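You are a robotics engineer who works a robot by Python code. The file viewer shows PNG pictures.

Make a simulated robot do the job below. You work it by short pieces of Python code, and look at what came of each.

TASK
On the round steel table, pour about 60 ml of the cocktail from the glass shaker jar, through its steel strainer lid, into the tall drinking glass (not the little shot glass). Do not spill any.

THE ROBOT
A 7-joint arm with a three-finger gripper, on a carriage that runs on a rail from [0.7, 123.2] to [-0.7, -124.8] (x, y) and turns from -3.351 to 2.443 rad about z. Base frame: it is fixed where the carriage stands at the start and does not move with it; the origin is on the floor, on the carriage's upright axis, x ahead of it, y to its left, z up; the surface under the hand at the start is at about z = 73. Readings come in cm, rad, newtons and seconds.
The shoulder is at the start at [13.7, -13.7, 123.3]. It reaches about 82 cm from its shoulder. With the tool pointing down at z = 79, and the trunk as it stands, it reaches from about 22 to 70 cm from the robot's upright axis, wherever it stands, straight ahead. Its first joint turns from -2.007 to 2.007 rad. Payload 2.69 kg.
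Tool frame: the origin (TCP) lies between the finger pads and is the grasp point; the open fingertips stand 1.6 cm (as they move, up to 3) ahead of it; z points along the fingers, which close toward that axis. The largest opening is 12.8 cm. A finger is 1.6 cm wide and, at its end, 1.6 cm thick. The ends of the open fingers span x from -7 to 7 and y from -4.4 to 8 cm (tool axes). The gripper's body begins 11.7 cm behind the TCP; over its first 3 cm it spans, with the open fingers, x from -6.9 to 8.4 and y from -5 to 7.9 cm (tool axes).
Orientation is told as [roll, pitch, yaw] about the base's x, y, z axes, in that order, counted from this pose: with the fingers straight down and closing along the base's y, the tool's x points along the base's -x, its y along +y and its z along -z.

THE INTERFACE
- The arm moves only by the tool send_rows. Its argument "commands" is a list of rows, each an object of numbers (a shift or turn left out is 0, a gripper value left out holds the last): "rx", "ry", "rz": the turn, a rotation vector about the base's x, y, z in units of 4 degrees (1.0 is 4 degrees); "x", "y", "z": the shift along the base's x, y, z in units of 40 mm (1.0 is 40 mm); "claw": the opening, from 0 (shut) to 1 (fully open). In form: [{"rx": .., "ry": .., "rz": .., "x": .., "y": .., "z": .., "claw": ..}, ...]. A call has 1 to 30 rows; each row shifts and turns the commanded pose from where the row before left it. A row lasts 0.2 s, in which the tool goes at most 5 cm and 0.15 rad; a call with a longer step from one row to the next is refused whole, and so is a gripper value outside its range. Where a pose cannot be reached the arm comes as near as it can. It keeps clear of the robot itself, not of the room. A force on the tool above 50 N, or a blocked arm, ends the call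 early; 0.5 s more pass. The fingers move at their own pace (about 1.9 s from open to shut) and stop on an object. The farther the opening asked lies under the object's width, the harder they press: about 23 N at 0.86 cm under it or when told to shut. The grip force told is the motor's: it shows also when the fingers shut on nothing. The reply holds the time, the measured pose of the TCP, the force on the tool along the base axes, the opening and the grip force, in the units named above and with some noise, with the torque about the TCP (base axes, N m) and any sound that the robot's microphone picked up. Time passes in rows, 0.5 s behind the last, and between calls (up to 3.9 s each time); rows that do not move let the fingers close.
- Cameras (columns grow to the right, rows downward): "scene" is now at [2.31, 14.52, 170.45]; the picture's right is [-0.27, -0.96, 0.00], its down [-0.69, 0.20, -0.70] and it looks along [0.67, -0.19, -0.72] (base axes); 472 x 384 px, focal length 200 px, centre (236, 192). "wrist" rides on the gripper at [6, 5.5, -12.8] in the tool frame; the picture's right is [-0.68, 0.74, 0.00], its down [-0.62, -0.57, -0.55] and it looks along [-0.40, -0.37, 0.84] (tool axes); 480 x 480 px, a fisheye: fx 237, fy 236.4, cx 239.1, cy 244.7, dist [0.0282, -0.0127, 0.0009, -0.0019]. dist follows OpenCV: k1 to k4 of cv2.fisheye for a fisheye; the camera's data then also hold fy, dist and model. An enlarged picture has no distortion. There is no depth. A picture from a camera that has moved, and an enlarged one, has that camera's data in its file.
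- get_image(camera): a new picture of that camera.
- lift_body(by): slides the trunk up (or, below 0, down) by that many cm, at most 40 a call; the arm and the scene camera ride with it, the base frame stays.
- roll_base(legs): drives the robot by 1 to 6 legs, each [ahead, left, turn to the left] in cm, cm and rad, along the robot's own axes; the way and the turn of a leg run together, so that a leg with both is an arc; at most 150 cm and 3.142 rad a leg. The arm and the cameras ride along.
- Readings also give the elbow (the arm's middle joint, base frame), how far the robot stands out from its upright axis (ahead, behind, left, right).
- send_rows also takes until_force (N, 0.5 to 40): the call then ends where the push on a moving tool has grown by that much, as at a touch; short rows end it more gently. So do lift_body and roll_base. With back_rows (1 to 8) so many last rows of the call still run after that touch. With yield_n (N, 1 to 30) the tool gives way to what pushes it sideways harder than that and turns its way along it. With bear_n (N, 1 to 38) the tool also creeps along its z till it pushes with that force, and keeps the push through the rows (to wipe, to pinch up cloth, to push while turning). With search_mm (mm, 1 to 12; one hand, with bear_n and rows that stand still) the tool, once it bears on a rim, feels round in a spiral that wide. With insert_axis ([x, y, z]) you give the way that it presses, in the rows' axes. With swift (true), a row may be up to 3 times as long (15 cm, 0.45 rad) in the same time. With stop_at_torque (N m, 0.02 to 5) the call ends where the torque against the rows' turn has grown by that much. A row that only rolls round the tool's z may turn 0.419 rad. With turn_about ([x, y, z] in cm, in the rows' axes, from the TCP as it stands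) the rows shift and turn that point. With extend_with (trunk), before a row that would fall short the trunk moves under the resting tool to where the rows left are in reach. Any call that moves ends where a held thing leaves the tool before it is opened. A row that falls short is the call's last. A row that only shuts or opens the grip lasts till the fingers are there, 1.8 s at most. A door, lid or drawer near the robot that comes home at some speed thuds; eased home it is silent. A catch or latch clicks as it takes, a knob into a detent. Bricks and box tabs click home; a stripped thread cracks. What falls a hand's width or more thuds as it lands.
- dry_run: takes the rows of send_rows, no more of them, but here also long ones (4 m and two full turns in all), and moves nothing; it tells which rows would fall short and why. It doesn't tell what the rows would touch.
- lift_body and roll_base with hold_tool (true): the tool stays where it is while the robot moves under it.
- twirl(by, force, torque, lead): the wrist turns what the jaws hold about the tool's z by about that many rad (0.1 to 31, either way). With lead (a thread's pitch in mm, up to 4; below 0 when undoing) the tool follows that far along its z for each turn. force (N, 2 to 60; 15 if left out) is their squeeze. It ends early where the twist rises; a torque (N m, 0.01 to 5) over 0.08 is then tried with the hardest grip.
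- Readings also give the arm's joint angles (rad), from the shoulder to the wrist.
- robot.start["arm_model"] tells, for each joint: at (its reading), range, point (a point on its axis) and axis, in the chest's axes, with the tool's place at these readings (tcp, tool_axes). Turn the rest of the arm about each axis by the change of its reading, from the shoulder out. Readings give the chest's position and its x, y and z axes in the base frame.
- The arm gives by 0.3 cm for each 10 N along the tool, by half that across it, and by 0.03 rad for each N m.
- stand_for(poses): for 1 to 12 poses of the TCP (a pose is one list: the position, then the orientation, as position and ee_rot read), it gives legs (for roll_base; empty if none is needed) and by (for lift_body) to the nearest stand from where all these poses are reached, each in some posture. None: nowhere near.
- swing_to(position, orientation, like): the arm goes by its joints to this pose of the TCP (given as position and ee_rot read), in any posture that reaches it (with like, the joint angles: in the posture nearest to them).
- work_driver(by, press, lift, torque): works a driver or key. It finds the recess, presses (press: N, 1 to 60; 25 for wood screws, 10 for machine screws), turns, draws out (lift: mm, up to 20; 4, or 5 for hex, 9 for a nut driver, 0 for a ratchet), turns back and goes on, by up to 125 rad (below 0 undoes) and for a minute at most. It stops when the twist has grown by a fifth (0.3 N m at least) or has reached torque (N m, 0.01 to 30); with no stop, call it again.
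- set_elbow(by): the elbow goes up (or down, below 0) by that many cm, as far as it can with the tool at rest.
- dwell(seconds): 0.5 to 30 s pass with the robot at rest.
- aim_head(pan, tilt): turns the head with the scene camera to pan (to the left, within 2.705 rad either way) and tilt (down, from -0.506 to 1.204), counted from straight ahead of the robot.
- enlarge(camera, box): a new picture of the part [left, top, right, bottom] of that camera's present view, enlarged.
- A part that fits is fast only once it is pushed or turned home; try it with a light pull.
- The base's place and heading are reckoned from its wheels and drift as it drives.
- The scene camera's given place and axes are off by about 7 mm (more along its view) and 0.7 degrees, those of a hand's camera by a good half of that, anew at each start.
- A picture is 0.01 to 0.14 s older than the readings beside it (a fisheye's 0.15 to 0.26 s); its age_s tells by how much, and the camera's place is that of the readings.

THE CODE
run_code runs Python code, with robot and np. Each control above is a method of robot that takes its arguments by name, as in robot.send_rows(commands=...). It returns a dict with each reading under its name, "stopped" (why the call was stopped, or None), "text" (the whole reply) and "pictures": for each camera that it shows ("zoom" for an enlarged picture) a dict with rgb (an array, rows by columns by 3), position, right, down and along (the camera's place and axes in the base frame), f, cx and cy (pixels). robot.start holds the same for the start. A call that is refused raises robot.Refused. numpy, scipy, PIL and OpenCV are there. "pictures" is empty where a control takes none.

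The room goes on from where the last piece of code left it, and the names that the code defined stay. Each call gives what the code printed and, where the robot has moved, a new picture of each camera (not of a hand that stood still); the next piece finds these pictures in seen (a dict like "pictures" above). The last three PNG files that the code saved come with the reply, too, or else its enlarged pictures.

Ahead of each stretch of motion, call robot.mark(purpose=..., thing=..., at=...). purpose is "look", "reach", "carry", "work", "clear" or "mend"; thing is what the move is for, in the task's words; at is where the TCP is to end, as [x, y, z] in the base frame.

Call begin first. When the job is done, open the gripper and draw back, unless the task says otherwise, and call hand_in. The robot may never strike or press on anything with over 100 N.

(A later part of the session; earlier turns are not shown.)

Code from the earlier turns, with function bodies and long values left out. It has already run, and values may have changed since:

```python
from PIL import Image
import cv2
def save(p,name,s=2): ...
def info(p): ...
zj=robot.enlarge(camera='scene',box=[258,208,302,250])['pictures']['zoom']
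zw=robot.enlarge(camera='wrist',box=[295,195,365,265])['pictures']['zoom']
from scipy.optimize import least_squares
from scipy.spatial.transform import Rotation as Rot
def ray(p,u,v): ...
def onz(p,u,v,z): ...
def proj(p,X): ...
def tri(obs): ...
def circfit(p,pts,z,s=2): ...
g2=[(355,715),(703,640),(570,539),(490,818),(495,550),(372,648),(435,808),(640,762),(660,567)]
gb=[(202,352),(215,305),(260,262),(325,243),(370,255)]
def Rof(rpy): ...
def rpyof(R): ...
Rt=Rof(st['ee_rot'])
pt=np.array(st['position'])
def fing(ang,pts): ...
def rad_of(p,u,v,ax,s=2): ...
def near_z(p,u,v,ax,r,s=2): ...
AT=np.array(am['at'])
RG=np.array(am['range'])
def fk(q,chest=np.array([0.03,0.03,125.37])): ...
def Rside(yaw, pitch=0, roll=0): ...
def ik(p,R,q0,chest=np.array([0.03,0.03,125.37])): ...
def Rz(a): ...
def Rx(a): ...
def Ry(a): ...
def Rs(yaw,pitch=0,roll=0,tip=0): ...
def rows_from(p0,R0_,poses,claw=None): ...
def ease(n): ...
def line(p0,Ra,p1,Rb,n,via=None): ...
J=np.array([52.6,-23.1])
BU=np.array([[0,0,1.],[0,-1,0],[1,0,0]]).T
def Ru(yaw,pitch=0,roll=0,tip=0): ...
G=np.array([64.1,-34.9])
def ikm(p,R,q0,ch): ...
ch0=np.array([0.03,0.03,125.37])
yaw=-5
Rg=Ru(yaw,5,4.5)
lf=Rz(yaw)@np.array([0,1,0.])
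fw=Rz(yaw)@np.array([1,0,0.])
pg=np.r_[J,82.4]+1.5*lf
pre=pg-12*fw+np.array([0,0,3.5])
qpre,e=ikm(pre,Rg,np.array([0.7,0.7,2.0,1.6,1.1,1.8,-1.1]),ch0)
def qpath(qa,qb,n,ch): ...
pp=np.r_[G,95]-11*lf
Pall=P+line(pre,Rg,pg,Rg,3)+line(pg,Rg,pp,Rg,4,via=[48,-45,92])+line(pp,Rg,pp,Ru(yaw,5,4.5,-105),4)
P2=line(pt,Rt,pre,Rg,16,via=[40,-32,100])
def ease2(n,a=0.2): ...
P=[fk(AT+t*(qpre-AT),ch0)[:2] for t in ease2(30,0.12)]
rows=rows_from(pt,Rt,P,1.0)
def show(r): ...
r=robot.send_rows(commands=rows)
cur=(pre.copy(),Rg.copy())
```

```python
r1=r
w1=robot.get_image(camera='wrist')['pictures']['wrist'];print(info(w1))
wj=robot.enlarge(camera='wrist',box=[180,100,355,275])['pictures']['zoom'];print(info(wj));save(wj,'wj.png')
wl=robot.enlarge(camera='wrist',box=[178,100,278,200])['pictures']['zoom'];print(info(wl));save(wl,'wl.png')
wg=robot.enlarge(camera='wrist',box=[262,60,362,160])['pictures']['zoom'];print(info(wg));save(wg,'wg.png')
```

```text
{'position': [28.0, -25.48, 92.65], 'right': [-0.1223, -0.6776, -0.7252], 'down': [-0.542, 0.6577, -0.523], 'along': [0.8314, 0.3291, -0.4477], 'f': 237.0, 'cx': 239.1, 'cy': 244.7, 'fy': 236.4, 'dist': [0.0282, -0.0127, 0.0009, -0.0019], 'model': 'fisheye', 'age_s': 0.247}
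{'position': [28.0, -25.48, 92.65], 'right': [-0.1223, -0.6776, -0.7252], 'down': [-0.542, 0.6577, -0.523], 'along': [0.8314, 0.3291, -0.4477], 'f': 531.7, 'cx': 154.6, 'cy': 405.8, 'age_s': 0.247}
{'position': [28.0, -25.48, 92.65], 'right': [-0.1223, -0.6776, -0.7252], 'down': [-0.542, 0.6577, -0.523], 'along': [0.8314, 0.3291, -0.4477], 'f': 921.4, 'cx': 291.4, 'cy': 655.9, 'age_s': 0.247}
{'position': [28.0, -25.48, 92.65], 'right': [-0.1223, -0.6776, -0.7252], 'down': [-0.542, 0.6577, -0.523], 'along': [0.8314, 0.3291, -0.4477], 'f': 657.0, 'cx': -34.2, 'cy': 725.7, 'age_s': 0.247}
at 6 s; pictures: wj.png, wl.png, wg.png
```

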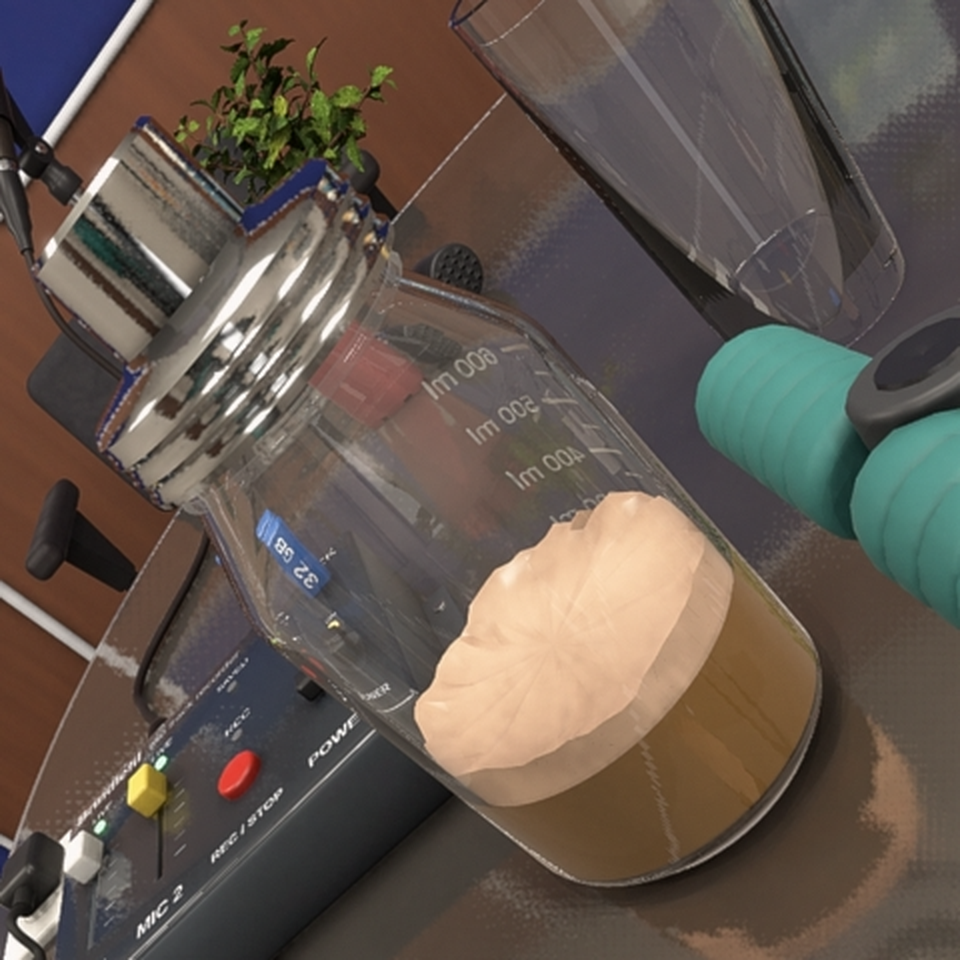

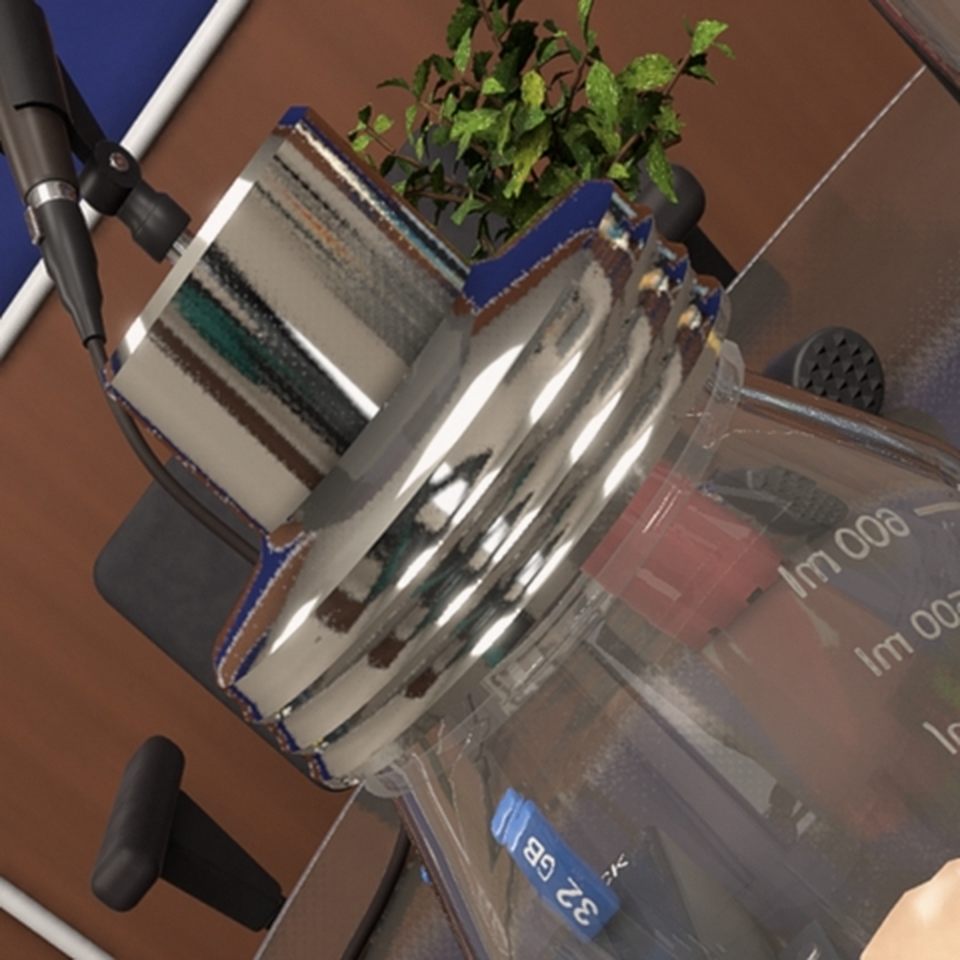

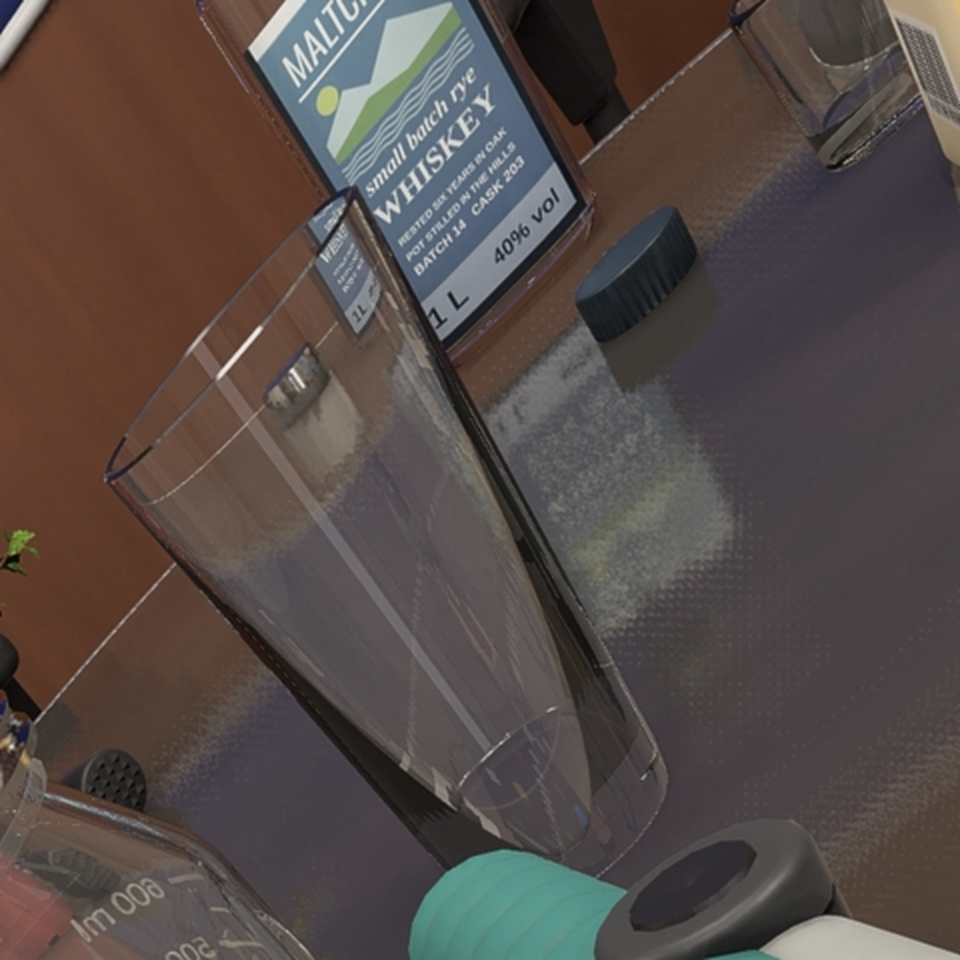

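```python
def rect(p,ax,zr=(71,94),hw=7,k=40,name=None,grid=True):
    v=np.array(ax)-p['position'][:2];v/=np.linalg.norm(v);rt=np.array([v[1],-v[0]])
    us=np.arange(-hw,hw,1/k);zs=np.arange(zr[1],zr[0],-1/k)
    U,Z=np.meshgrid(us,zs)
    X=np.stack([ax[0]+U*rt[0],ax[1]+U*rt[1],Z],-1).reshape(-1,3)
    uv=proj(p,X).reshape(*U.shape,2).astype(np.float32)
    im=cv2.remap(p['rgb'],uv[...,0]-0.5,uv[...,1]-0.5,cv2.INTER_CUBIC)
    if grid:
        for z in range(int(zr[0])+1,int(zr[1])):
            y=int((zr[1]-z)*k);cv2.line(im,(0,y),(14,y),(255,255,0),1);cv2.putText(im,str(z),(16,y+4),0,0.4,(255,255,0),1)
        for u in range(-hw+1,hw):
            x=int((u+hw)*k);cv2.line(im,(x,0),(x,10),(255,255,0),1);cv2.putText(im,str(u),(x-5,22),0,0.4,(255,255,0),1)
    if name: Image.fromarray(im).save(name)
    return im
# jar bottom edge and silhouettes in wj (2x px)
jb2=[(575,883),(620,886),(680,872),(740,838),(790,785),(815,730),(822,690)]
for z in (72.6,73,73.4): print(z,circfit(wj,jb2,z))
# strainer top centre triangulated with the scene camera
print(tri([(wl,200/2,238/2),(zj,553/2,148/2)]))
# glass rim
g3=[(108,476),(352,188),(200,340),(240,352),(125,436),(320,207),(145,455),(300,272)]
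for z in (87.5,88,88.5): print(z,circfit(wg,g3,z),circfit(zw,g2,z))
a=rect(wj,[52.5,-23.2]);b=rect(wg,G,hw=5)
Image.fromarray(np.hstack([a,b])).save('rect.png')
```

```text
72.6 [ 53.06 -23.54   4.6    0.05]
73 [ 52.56 -23.58   4.5    0.05]
73.4 [ 52.06 -23.62   4.41   0.05]
(array([ 52.639, -23.883,  92.933]), [np.float64(0.2534162484075714), np.float64(0.2534162484075716)])
87.5 [ 67.31 -37.13   3.52   0.22] [ 64.66 -34.96   3.33   0.03]
88 [ 63.49 -36.     3.18   0.2 ] [ 64.24 -34.92   3.3    0.03]
88.5 [ 59.68 -34.87   2.83   0.18] [ 63.82 -34.89   3.26   0.03]
at 6 s; pictures: rect.png
```

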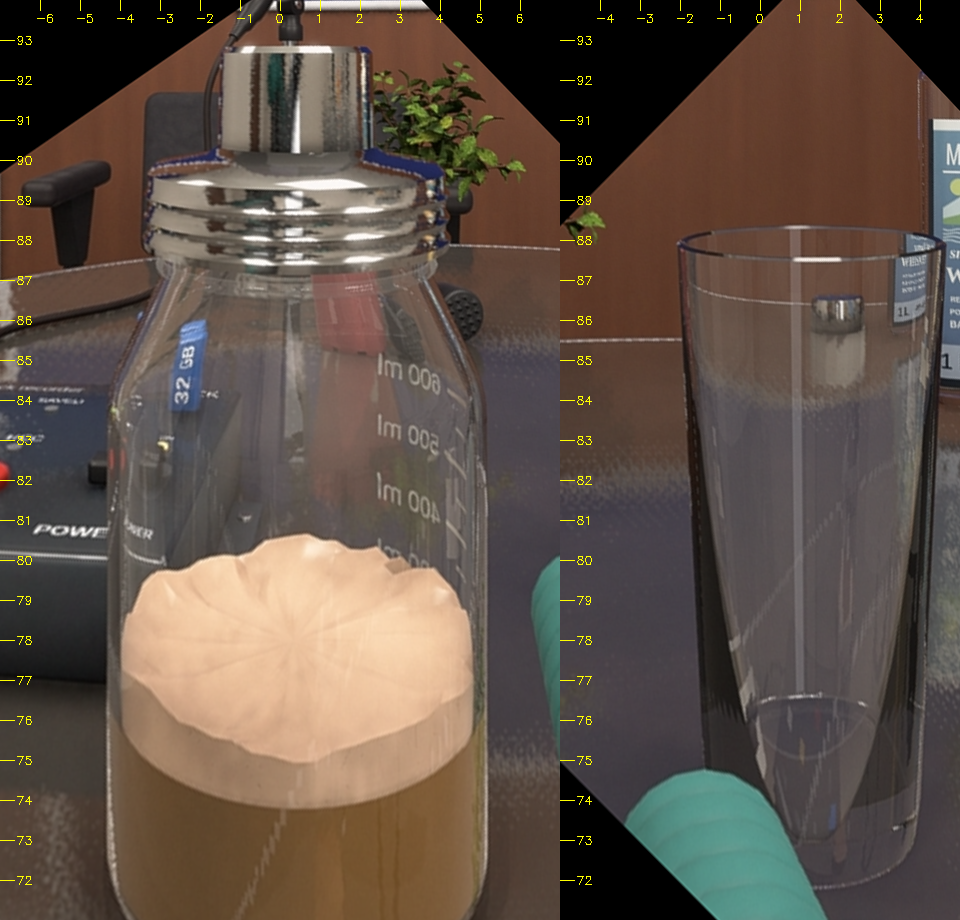

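```python
fz={}
for n,b in dict(B=[100,170,170,240],A=[305,130,375,200],C=[228,280,298,350]).items():
    fz[n]=robot.enlarge(camera='wrist',box=b)['pictures']['zoom']
Rm=Rof(r1['ee_rot']);pm=np.array(r1['position'])
def totool(p,pm,Rm):
    q=dict(p);q['position']=Rm.T@(p['position']-pm)
    for k in('right','down','along'):q[k]=Rm.T@p[k]
    return q
ft={n:totool(p,pm,Rm) for n,p in fz.items()}
print(info(ft['A']))
ims=[]
angs=dict(A=90,B=-30,C=210)
for n,p in ft.items():
    im=p['rgb'].copy();a=np.radians(angs[n])
    for z in (-1.5,0,0.8,1.6):
        th=np.linspace(0,2*np.pi,40)
        X=np.c_[7.2*np.cos(a)+0.8*np.cos(th),7.2*np.sin(a)+0.8*np.sin(th),np.full(40,z)]
        cv2.polylines(im,[proj(p,X).round().astype(np.int32)],True,(255,255,0),1)
    ims.append(im)
Image.fromarray(np.hstack(ims)).save('fing.png')
```

```text
{'position': [6.0157, 5.5804, -12.8109], 'right': [-0.677, 0.736, -0.0001], 'down': [-0.6144, -0.5653, -0.5503], 'along': [-0.4051, -0.3725, 0.8349], 'f': 1163.2, 'cx': -335.3, 'cy': 698.7, 'age_s': 0.247}
at 6 s; pictures: fing.png
```

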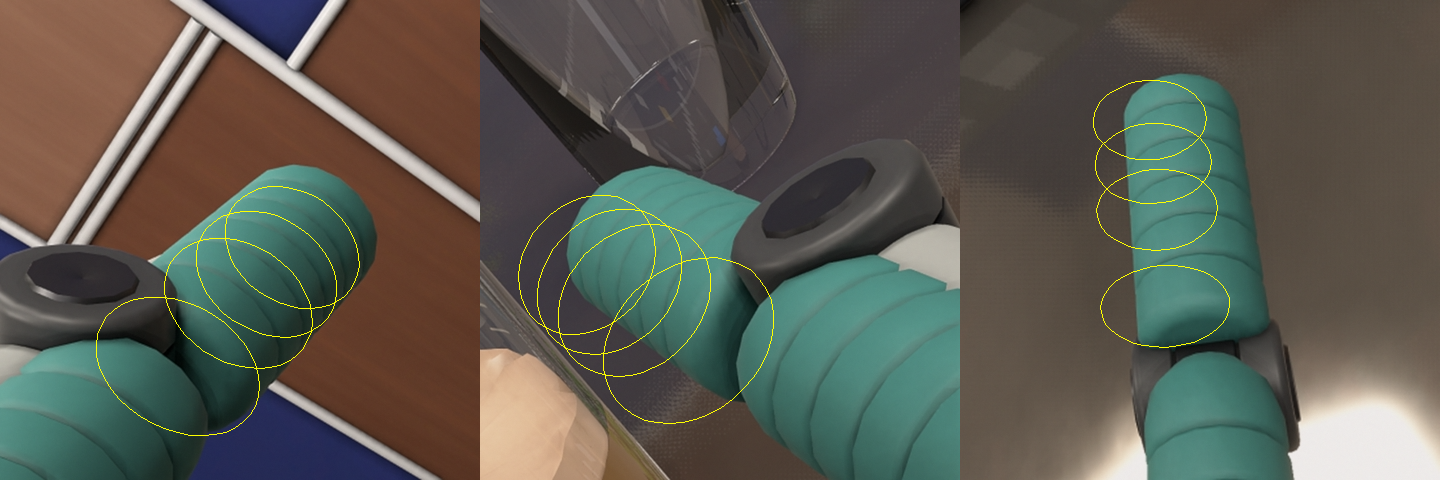

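```python
def tealedge(p):
    im=p['rgb'].astype(int);m=((im[...,1]-im[...,0])>22)&(im[...,1]>im[...,2]-12)
    m=cv2.morphologyEx(m.astype(np.uint8),cv2.MORPH_OPEN,np.ones((3,3),np.uint8))
    cs,_=cv2.findContours(m,cv2.RETR_EXTERNAL,cv2.CHAIN_APPROX_NONE)
    return np.vstack([c[:,0] for c in cs if len(c)>100]).astype(float)+0.5
E={n:tealedge(p) for n,p in fz.items()}
sel=dict(B=lambda e:((e[:,0]>175)&(e[:,1]<250)&(e[:,1]<240+(e[:,0]-175)))|((e[:,0]>285)&(e[:,1]<375)),
         A=lambda e:((e[:,0]<255)&(e[:,1]<215))|((e[:,0]<205)&(e[:,1]<360)),
         C=lambda e:e[:,1]<290)
S={n:E[n][sel[n](E[n])][::8] for n in E}
hz={}
for n,b in dict(B=[35,190,135,290],A=[340,130,450,240],C=[230,320,300,430]).items():
    hz[n]=robot.enlarge(camera='wrist',box=b)['pictures']['zoom']
ims=[]
for n in 'BAC':
    im=fz[n]['rgb'].copy()
    for u,v in S[n]: cv2.circle(im,(int(u),int(v)),2,(255,0,0),-1)
    ims.append(np.vstack([im,hz[n]['rgb']]))
Image.fromarray(np.hstack(ims)).save('fing.png')
```

```text
at 6 s; pictures: fing.png
```

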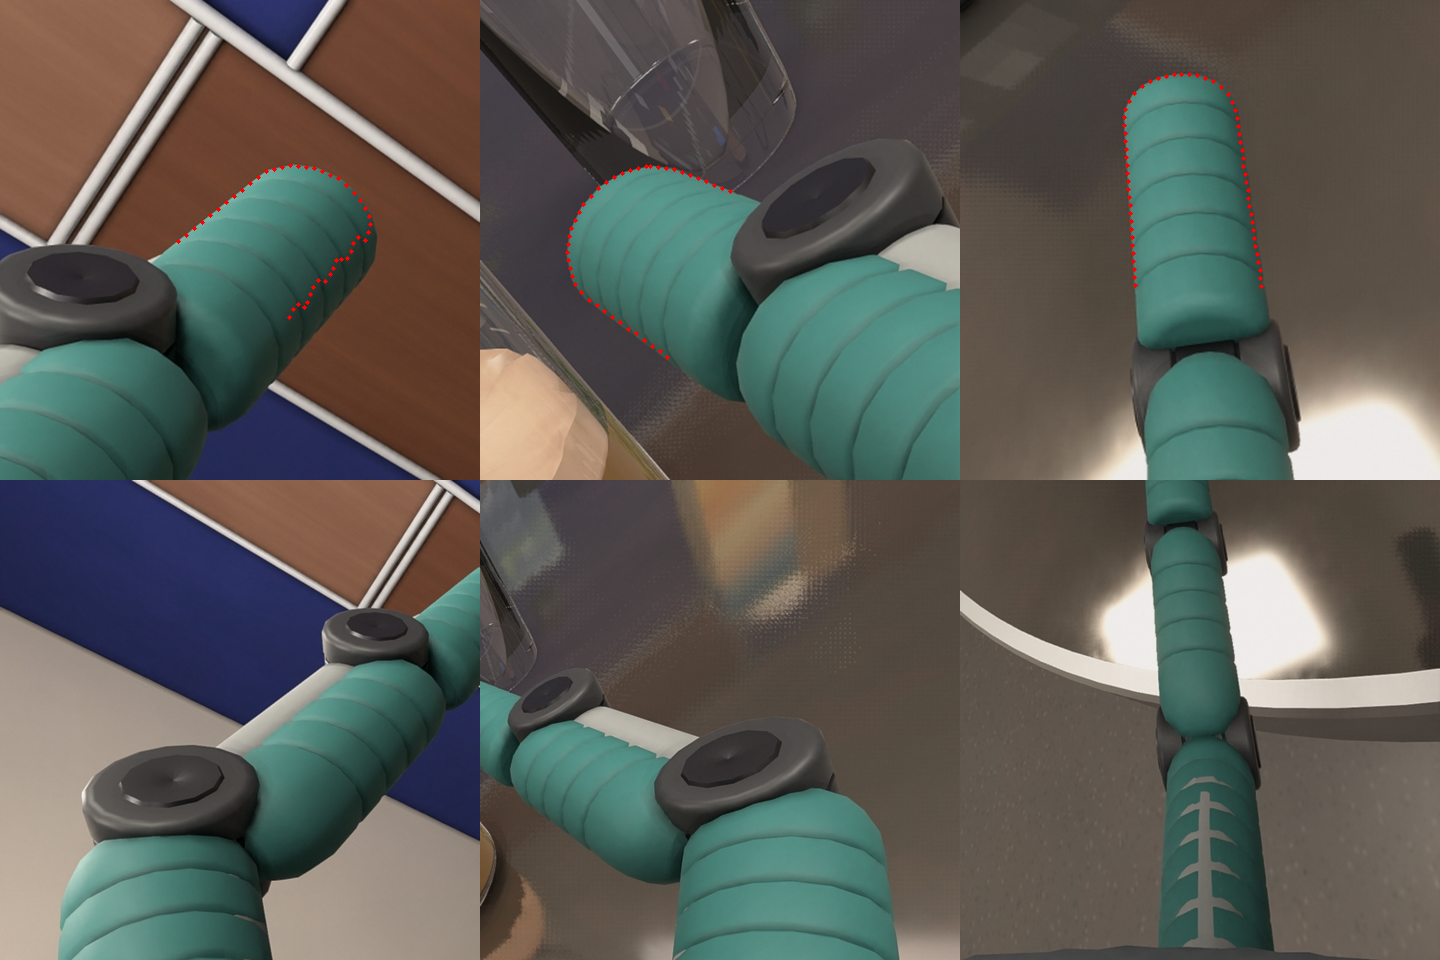

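```python
S['B']=np.array([e for e in S['B'] if e[1]<215 or e[0]<260]+[(376,245),(368,272),(340,308),(300,352),(275,381)])
ht={n:totool(p,pm,Rm) for n,p in hz.items()}
def corr(p,x):
    q=dict(p);D=Rot.from_rotvec(x[3:6]).as_matrix();q['position']=p['position']+x[:3]
    for k in('right','down','along'):q[k]=D@p[k]
    return q
ts=np.linspace(8,26,721)
def res(x):
    out=[]
    zt,rr,rho,sl=x[6:10]
    for n in 'ABC':
        p=corr(ft[n],x);a=np.radians(angs[n]);e=np.array([np.cos(a),np.sin(a)])
        for u,v in S[n]:
            o,d=ray(p,u,v);X=o+ts[:,None]*d
            c=(7.2+sl*(X[:,2:3]))*e
            q1=np.linalg.norm(X[:,:2]-c,axis=1)-(rr-rho);q2=X[:,2]-(zt-rho)
            sd=np.hypot(np.maximum(q1,0),np.maximum(q2,0))+np.minimum(np.maximum(q1,q2),0)-rho
            out.append(sd.min()/0.03)
    for (rr_,zz,ww),obs in ((x[10:13],[('B',ft,83,274,1),('A',ft,336,197,-1),('C',ft,333,383,-1)]),(x[13:16],[('B',ht,172,298,1),('A',ht,251,277,-1),('C',ht,293,262,-1)])):
        for n,dd,u,v,sg in obs:
            a=np.radians(angs[n]);X=np.array([rr_*np.cos(a)-sg*ww*np.sin(a),rr_*np.sin(a)+sg*ww*np.cos(a),zz])
            out+=list((proj(corr(dd[n],x),X)[0]-(u,v))/1.5)
    out+=list(x[:3]/0.3)+list(x[3:6]/0.005)
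    return np.array(out)
x0=np.r_[np.zeros(6),2.0,0.8,0.5,0,7.8,-2,1,8,-6.5,1.1]
s=least_squares(res,x0,diff_step=None,x_scale=np.r_[np.ones(3)*.1,np.ones(3)*.003,np.ones(10)*.1],loss='soft_l1')
print(s.x,np.degrees(s.x[3:6]),np.std(s.fun),s.fun[-18:])
print(np.sqrt(np.diag(np.linalg.inv(s.jac.T@s.jac))))
CX=s.x[:6].copy()
```

```text
[-0.02  -0.55   0.004  0.001  0.    -0.001  1.456  0.776  0.247 -0.018  7.858 -2.522  0.927  7.995 -6.677  0.879] [ 0.072  0.026 -0.046] 0.35202771840746944 [-0.197  0.744 -0.595 -0.741 -0.306  0.108 -0.137  0.705 -0.05  -0.263  0.342 -0.696 -0.066 -1.833  0.013  0.252  0.091 -0.161]
[0.024 0.034 0.299 0.002 0.002 0.001 0.308 0.004 0.128 0.007 0.017 0.293 0.016 0.022 0.296 0.026]
at 6 s; pictures: none, as the robot has not moved
```

```python
CX[2]=0.12
def wc(p,R):
    q=dict(p);q['position']=p['position']+R@CX[:3];D=R@Rot.from_rotvec(CX[3:6]).as_matrix()@R.T
    for k in('right','down','along'):q[k]=D@p[k]
    return q
wjc,wlc,wgc=[wc(p,Rm) for p in (wj,wl,wg)];zwc=wc(zw,Rt)
for z in (72.8,73,73.2,73.4): print(z,circfit(wjc,jb2,z),circfit(zwc,gb,z))
def bearing(p,pts,s=2):
    return [float(np.degrees(np.arctan2(*ray(p,u/s,v/s)[1][[1,0]]))) for u,v in pts]
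print('cam',wjc['position'])
bl=bearing(wjc,[(330,697),(420,766),(480,815)]);br=bearing(wjc,[(632,430),(720,533),(790,615)])
print(bl,br)
print('lid',bearing(wlc,[(216,680),(290,752),(320,783)]),bearing(wlc,[(612,182),(688,260),(720,289)]))
print('neck',bearing(wlc,[(108,392),(255,525)]),bearing(wlc,[(310,108),(462,258)]))
print('glass rim',bearing(wgc,[(105,478),(356,186)]))
for z in (87.6,87.8,88,88.2): print(z,circfit(zwc,g2,z))
```

```text
72.8 [ 53.01 -23.     4.55   0.05] [ 64.17 -35.43   2.44   0.01]
73 [ 52.76 -23.02   4.51   0.05] [ 64.05 -35.42   2.43   0.01]
73.2 [ 52.51 -23.04   4.46   0.05] [ 63.92 -35.41   2.42   0.01]
73.4 [ 52.26 -23.06   4.42   0.05] [ 63.8  -35.4    2.41   0.01]
cam [ 28.169 -24.943  92.659]
[15.484510805143074, 15.344758235125994, 15.392105217356352] [-6.441963037891377, -6.4173873189009365, -6.392866090827284]
lid [12.964755860665157, 13.201236443706563, 13.342136524455924] [-4.108910789852531, -4.2189857983496735, -4.332116784505541]
neck [8.870914861092716, 8.917409474200783] [0.06295954415036725, -0.05874329942831921]
glass rim [-11.429860417159883, -21.640427869225867]
87.6 [ 64.46 -35.52   3.32   0.03]
87.8 [ 64.3  -35.5    3.3    0.03]
88 [ 64.13 -35.49   3.29   0.02]
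88.2 [ 63.96 -35.48   3.27   0.02]
at 6 s; pictures: none, as the robot has not moved
```

```python
J=np.array([52.4,-23.04]);G=np.array([64.15,-35.55])
Rg=Ru(yaw,5,4.3)
pg=np.r_[J,82.4]+1.56*lf+0.3*fw
half=pg-4.5*fw
def go(P,claw=None,**kw):
    global cur
    rows=rows_from(cur[0],cur[1],P,claw)
    r=robot.send_rows(commands=rows,**kw);show(r)
    cur=(np.array(P[-1][0],float),P[-1][1].copy())
    Rn=Rof(r['ee_rot'])
    print('err',np.array(r['position'])-cur[0],Rot.from_matrix(Rn@cur[1].T).as_rotvec(degrees=True))
    return r
robot.mark(purpose='reach',thing='glass shaker jar',at=[float(v) for v in pg])
r=go(line(cur[0],cur[1],half,Rg,6,via=half-3.5*fw),1.0)
r2=r
wj2=robot.enlarge(camera='wrist',box=[140,70,400,330])['pictures']['zoom'];save(wj2,'wj2.png')
wg2=robot.enlarge(camera='wrist',box=[255,25,385,155])['pictures']['zoom'];save(wg2,'wg2.png')
```

```text
{'stopped': None, 'time_s': 8.1, 'position': [48.25, -21.2, 82.63], 'ee_rot': [-0.689, 1.458, 2.365], 'wrist_force': [0.0, -1.2, -0.2], 'moment': [0.01, 0.02, -0.02], 'finger_gap': 12.79, 'finger_force': 0.1, 'joint angles': [0.698, 0.599, 2.208, 1.611, 1.169, 2.136, -1.302], 'chest position': [0.01, 0.03, 125.38]}
err [-0.102 -0.08   0.23 ] [-0.181 -0.     0.176]
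at 8 s; pictures: scene, wrist, wj2.png, wg2.png
```

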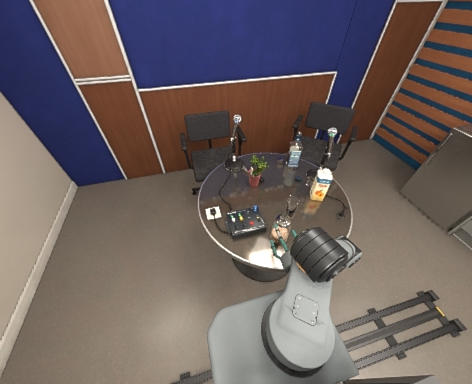

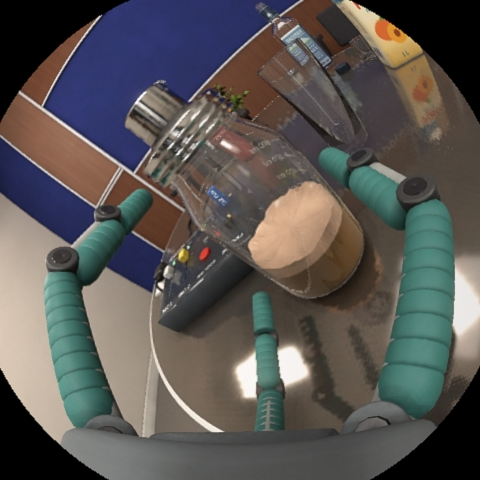

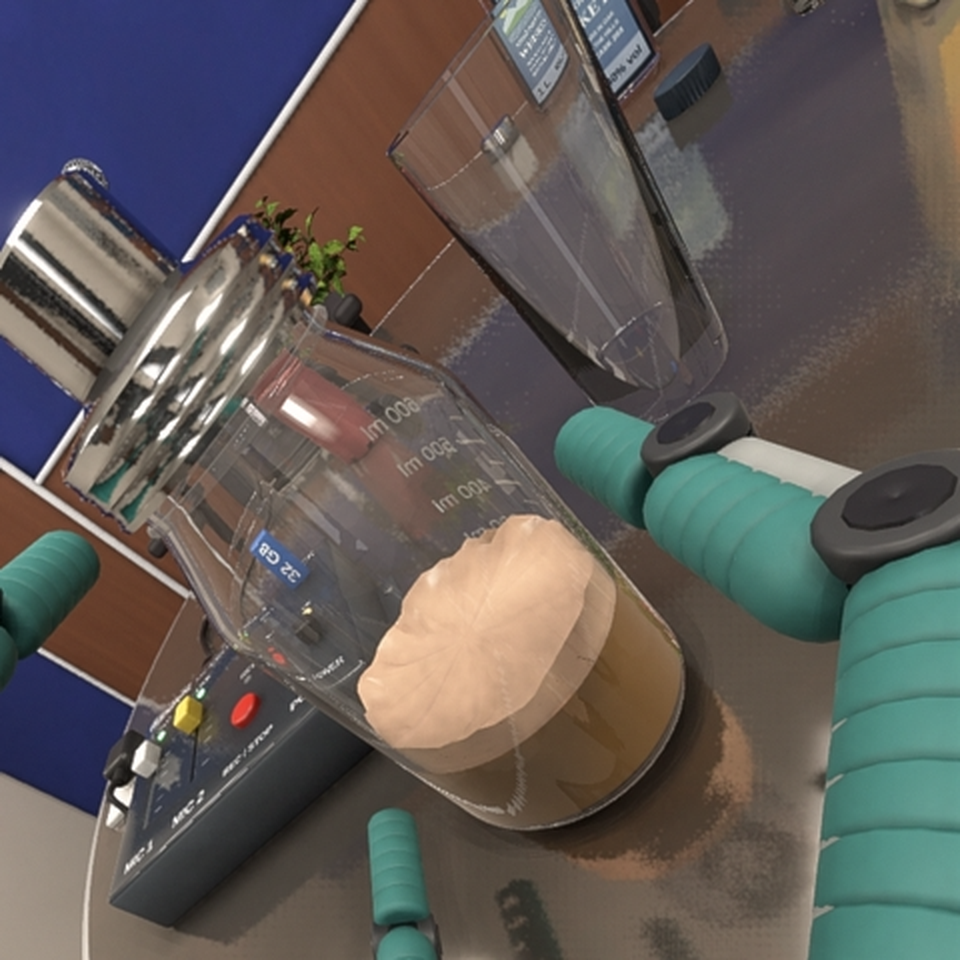

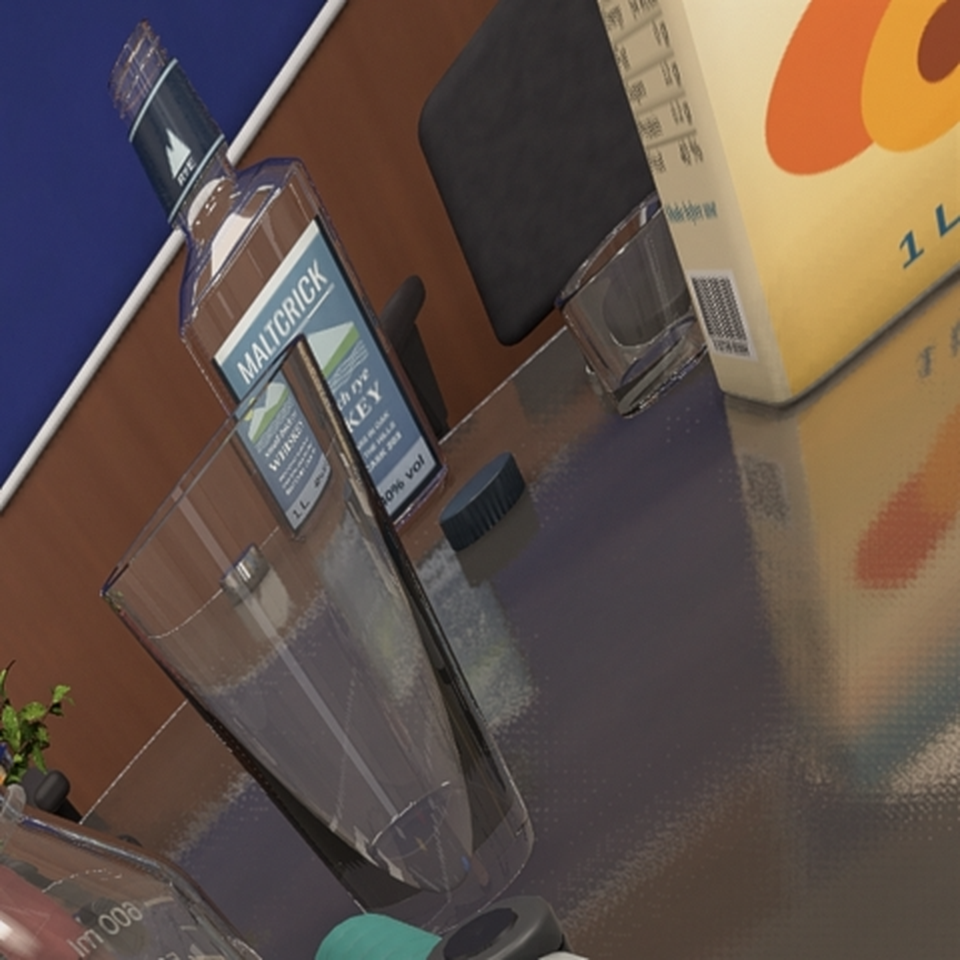

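```python
gi=robot.get_image(camera='wrist');print([k for k in gi]);print(gi['text'])
def pose_from_cam(p):
    # TCP pose from the wrist camera's stated place
    A=np.array([ft['A'][k] for k in('right','down','along')]).T
    B=np.array([p[k] for k in('right','down','along')]).T
    R=Rot.from_matrix(B@A.T).as_matrix()
    return p['position']-R@ft['A']['position'],R
def wz(box):
    p=robot.enlarge(camera='wrist',box=box)['pictures']['zoom'];return wc(p,pose_from_cam(p)[1])
print(pose_from_cam(gi['pictures']['wrist']),half)
a1=wz([115,70,285,240]);a2=wz([195,130,375,310]);a3=wz([235,120,315,200]);a4=wz([250,30,380,160])
ia=rect(a1,J,zr=(70,94),k=40);ib=rect(a2,J,zr=(70,94),k=40)
im=ia.copy();m=ib.sum(2)>0;m[:int(9*40)]=False;im[m]=ib[m]
ig=rect(a4,G,zr=(70,94),hw=5,k=40)
Image.fromarray(np.hstack([im,ig])).save('rect.png');save(a3,'a3.png');save(a2,'a2.png')
print(a1['position'])
```

```text
['stopped', 'text', 'taken', 'pictures']
taken
(array([ 48.422, -21.06 ,  82.435]), array([[ 0.077, -0.093,  0.993],
       [-0.077, -0.993, -0.087],
       [ 0.994, -0.07 , -0.084]])) [ 48.352 -21.12   82.4  ]
[ 35.819 -25.413  89.109]
at 8 s; pictures: rect.png, a3.png, a2.png
```

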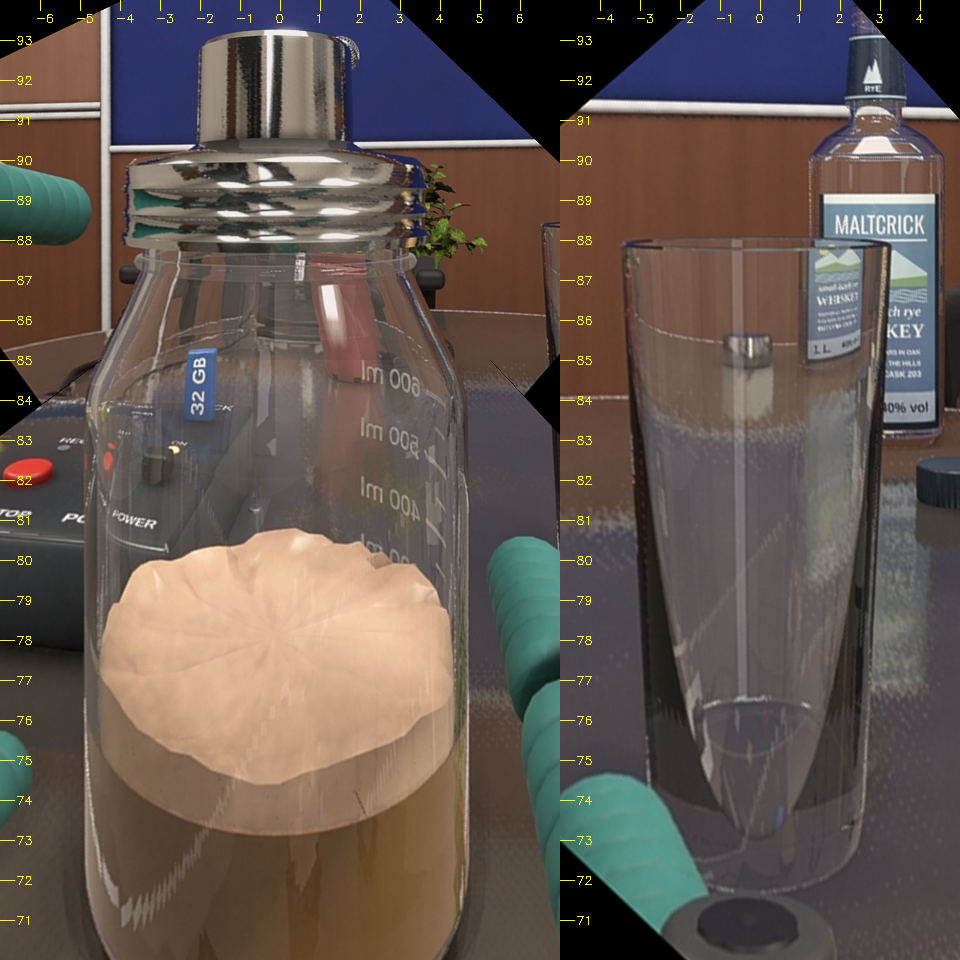

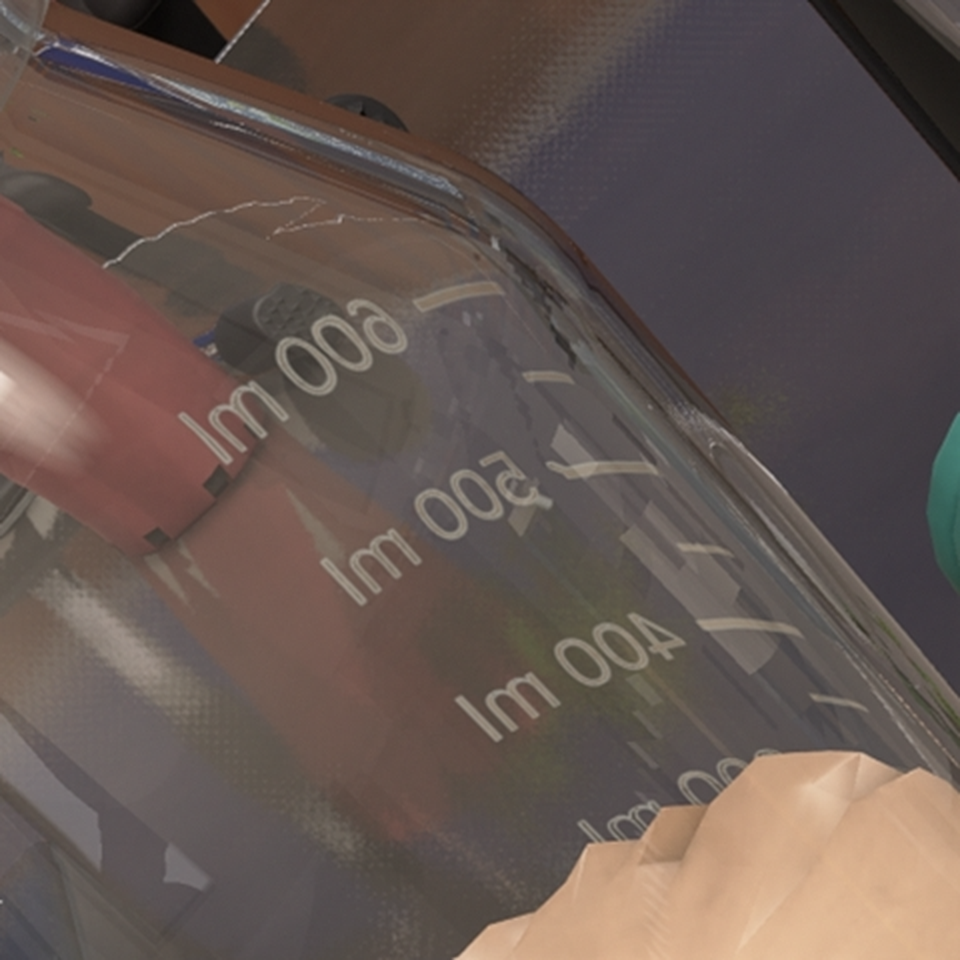

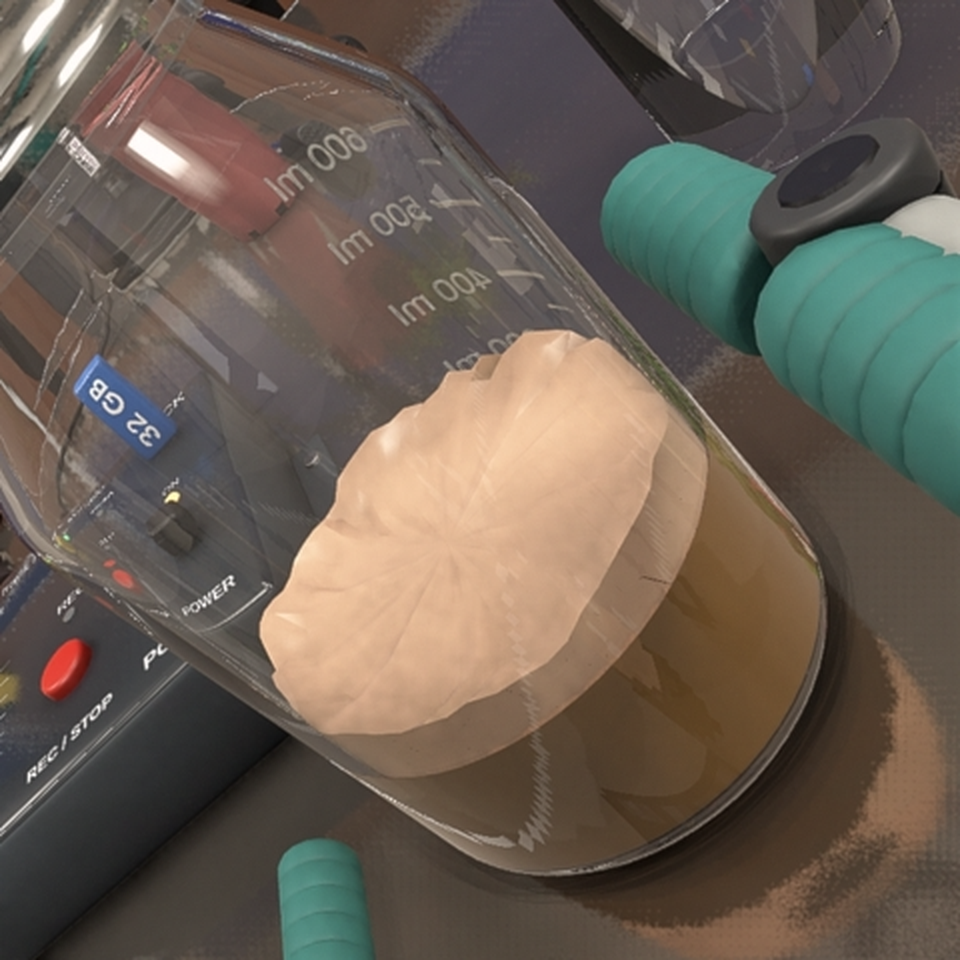

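```python
J=np.array([52.33,-23.03])
pg=np.r_[J,82.4]+1.56*lf+0.35*fw
r=go(line(cur[0],cur[1],pg,Rg,6),1.0)
r=go([(pg,Rg)]*4,0.8)
rg=r
```

```text
{'stopped': None, 'time_s': 9.7, 'position': [52.66, -21.51, 82.45], 'ee_rot': [-0.689, 1.458, 2.365], 'wrist_force': [0.0, 0.1, 0.3], 'moment': [-0.01, 0.01, 0.03], 'finger_gap': 12.79, 'finger_force': 0.0, 'joint angles': [0.545, 0.567, 2.161, 1.545, 1.297, 2.218, -1.204], 'chest position': [0.03, 0.02, 125.38]}
err [-0.155 -0.004  0.05 ] [-0.181 -0.     0.176]
{'stopped': None, 'time_s': 11.1, 'position': [52.64, -21.53, 82.45], 'ee_rot': [-0.701, 1.457, 2.353], 'wrist_force': [-1.4, -0.3, 0.4], 'moment': [0.08, 0.02, -0.05], 'finger_gap': 11.96, 'finger_force': 22.3, 'joint angles': [0.546, 0.567, 2.161, 1.546, 1.297, 2.218, -1.203], 'chest position': [0.02, 0.02, 125.38]}
err [-0.175 -0.024  0.05 ] [-0.085 -0.015  0.172]
at 11 s; pictures: scene, wrist
```

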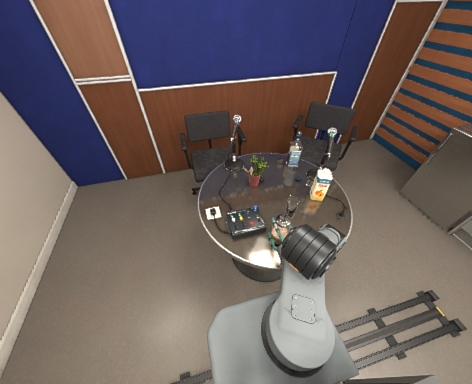

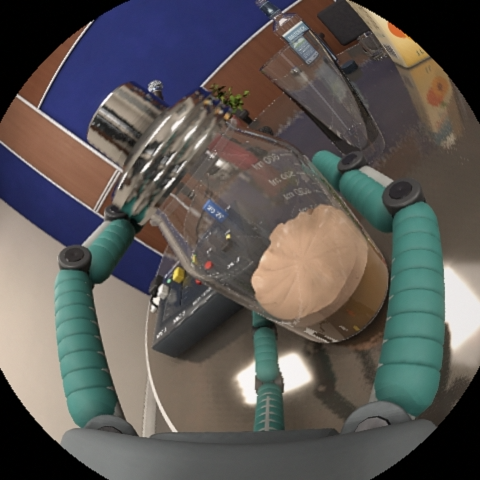

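```python
gi=robot.get_image(camera='wrist');pG,RGr=pose_from_cam(gi['pictures']['wrist']);print(pG,rpyof(RGr))
b1=wz([80,70,270,260]);b2=wz([190,130,410,350]);b3=wz([235,190,400,355]);b4=wz([250,15,400,175])
def mosaic(ps,ax,**kw):
    im=None
    for p in ps:
        a=rect(p,ax,**kw)
        if im is None: im=a
        else:
            m=cv2.erode((a.sum(2)>0).astype(np.uint8),np.ones((5,5)))>0;im[m]=a[m]
    return im
im=mosaic([b1,b2,b3],J,zr=(68,95),k=36);ig=rect(b4,G,zr=(68,95),hw=5,k=36)
Image.fromarray(np.hstack([im,ig])).save('rect.png');save(b3,'b3.png');save(b4,'b4.png')
print(b1['position'])
```

```text
[ 52.68  -21.649  82.324] [-0.704  1.457  2.349]
[ 40.098 -26.043  89.01 ]
at 11 s; pictures: rect.png, b3.png, b4.png
```

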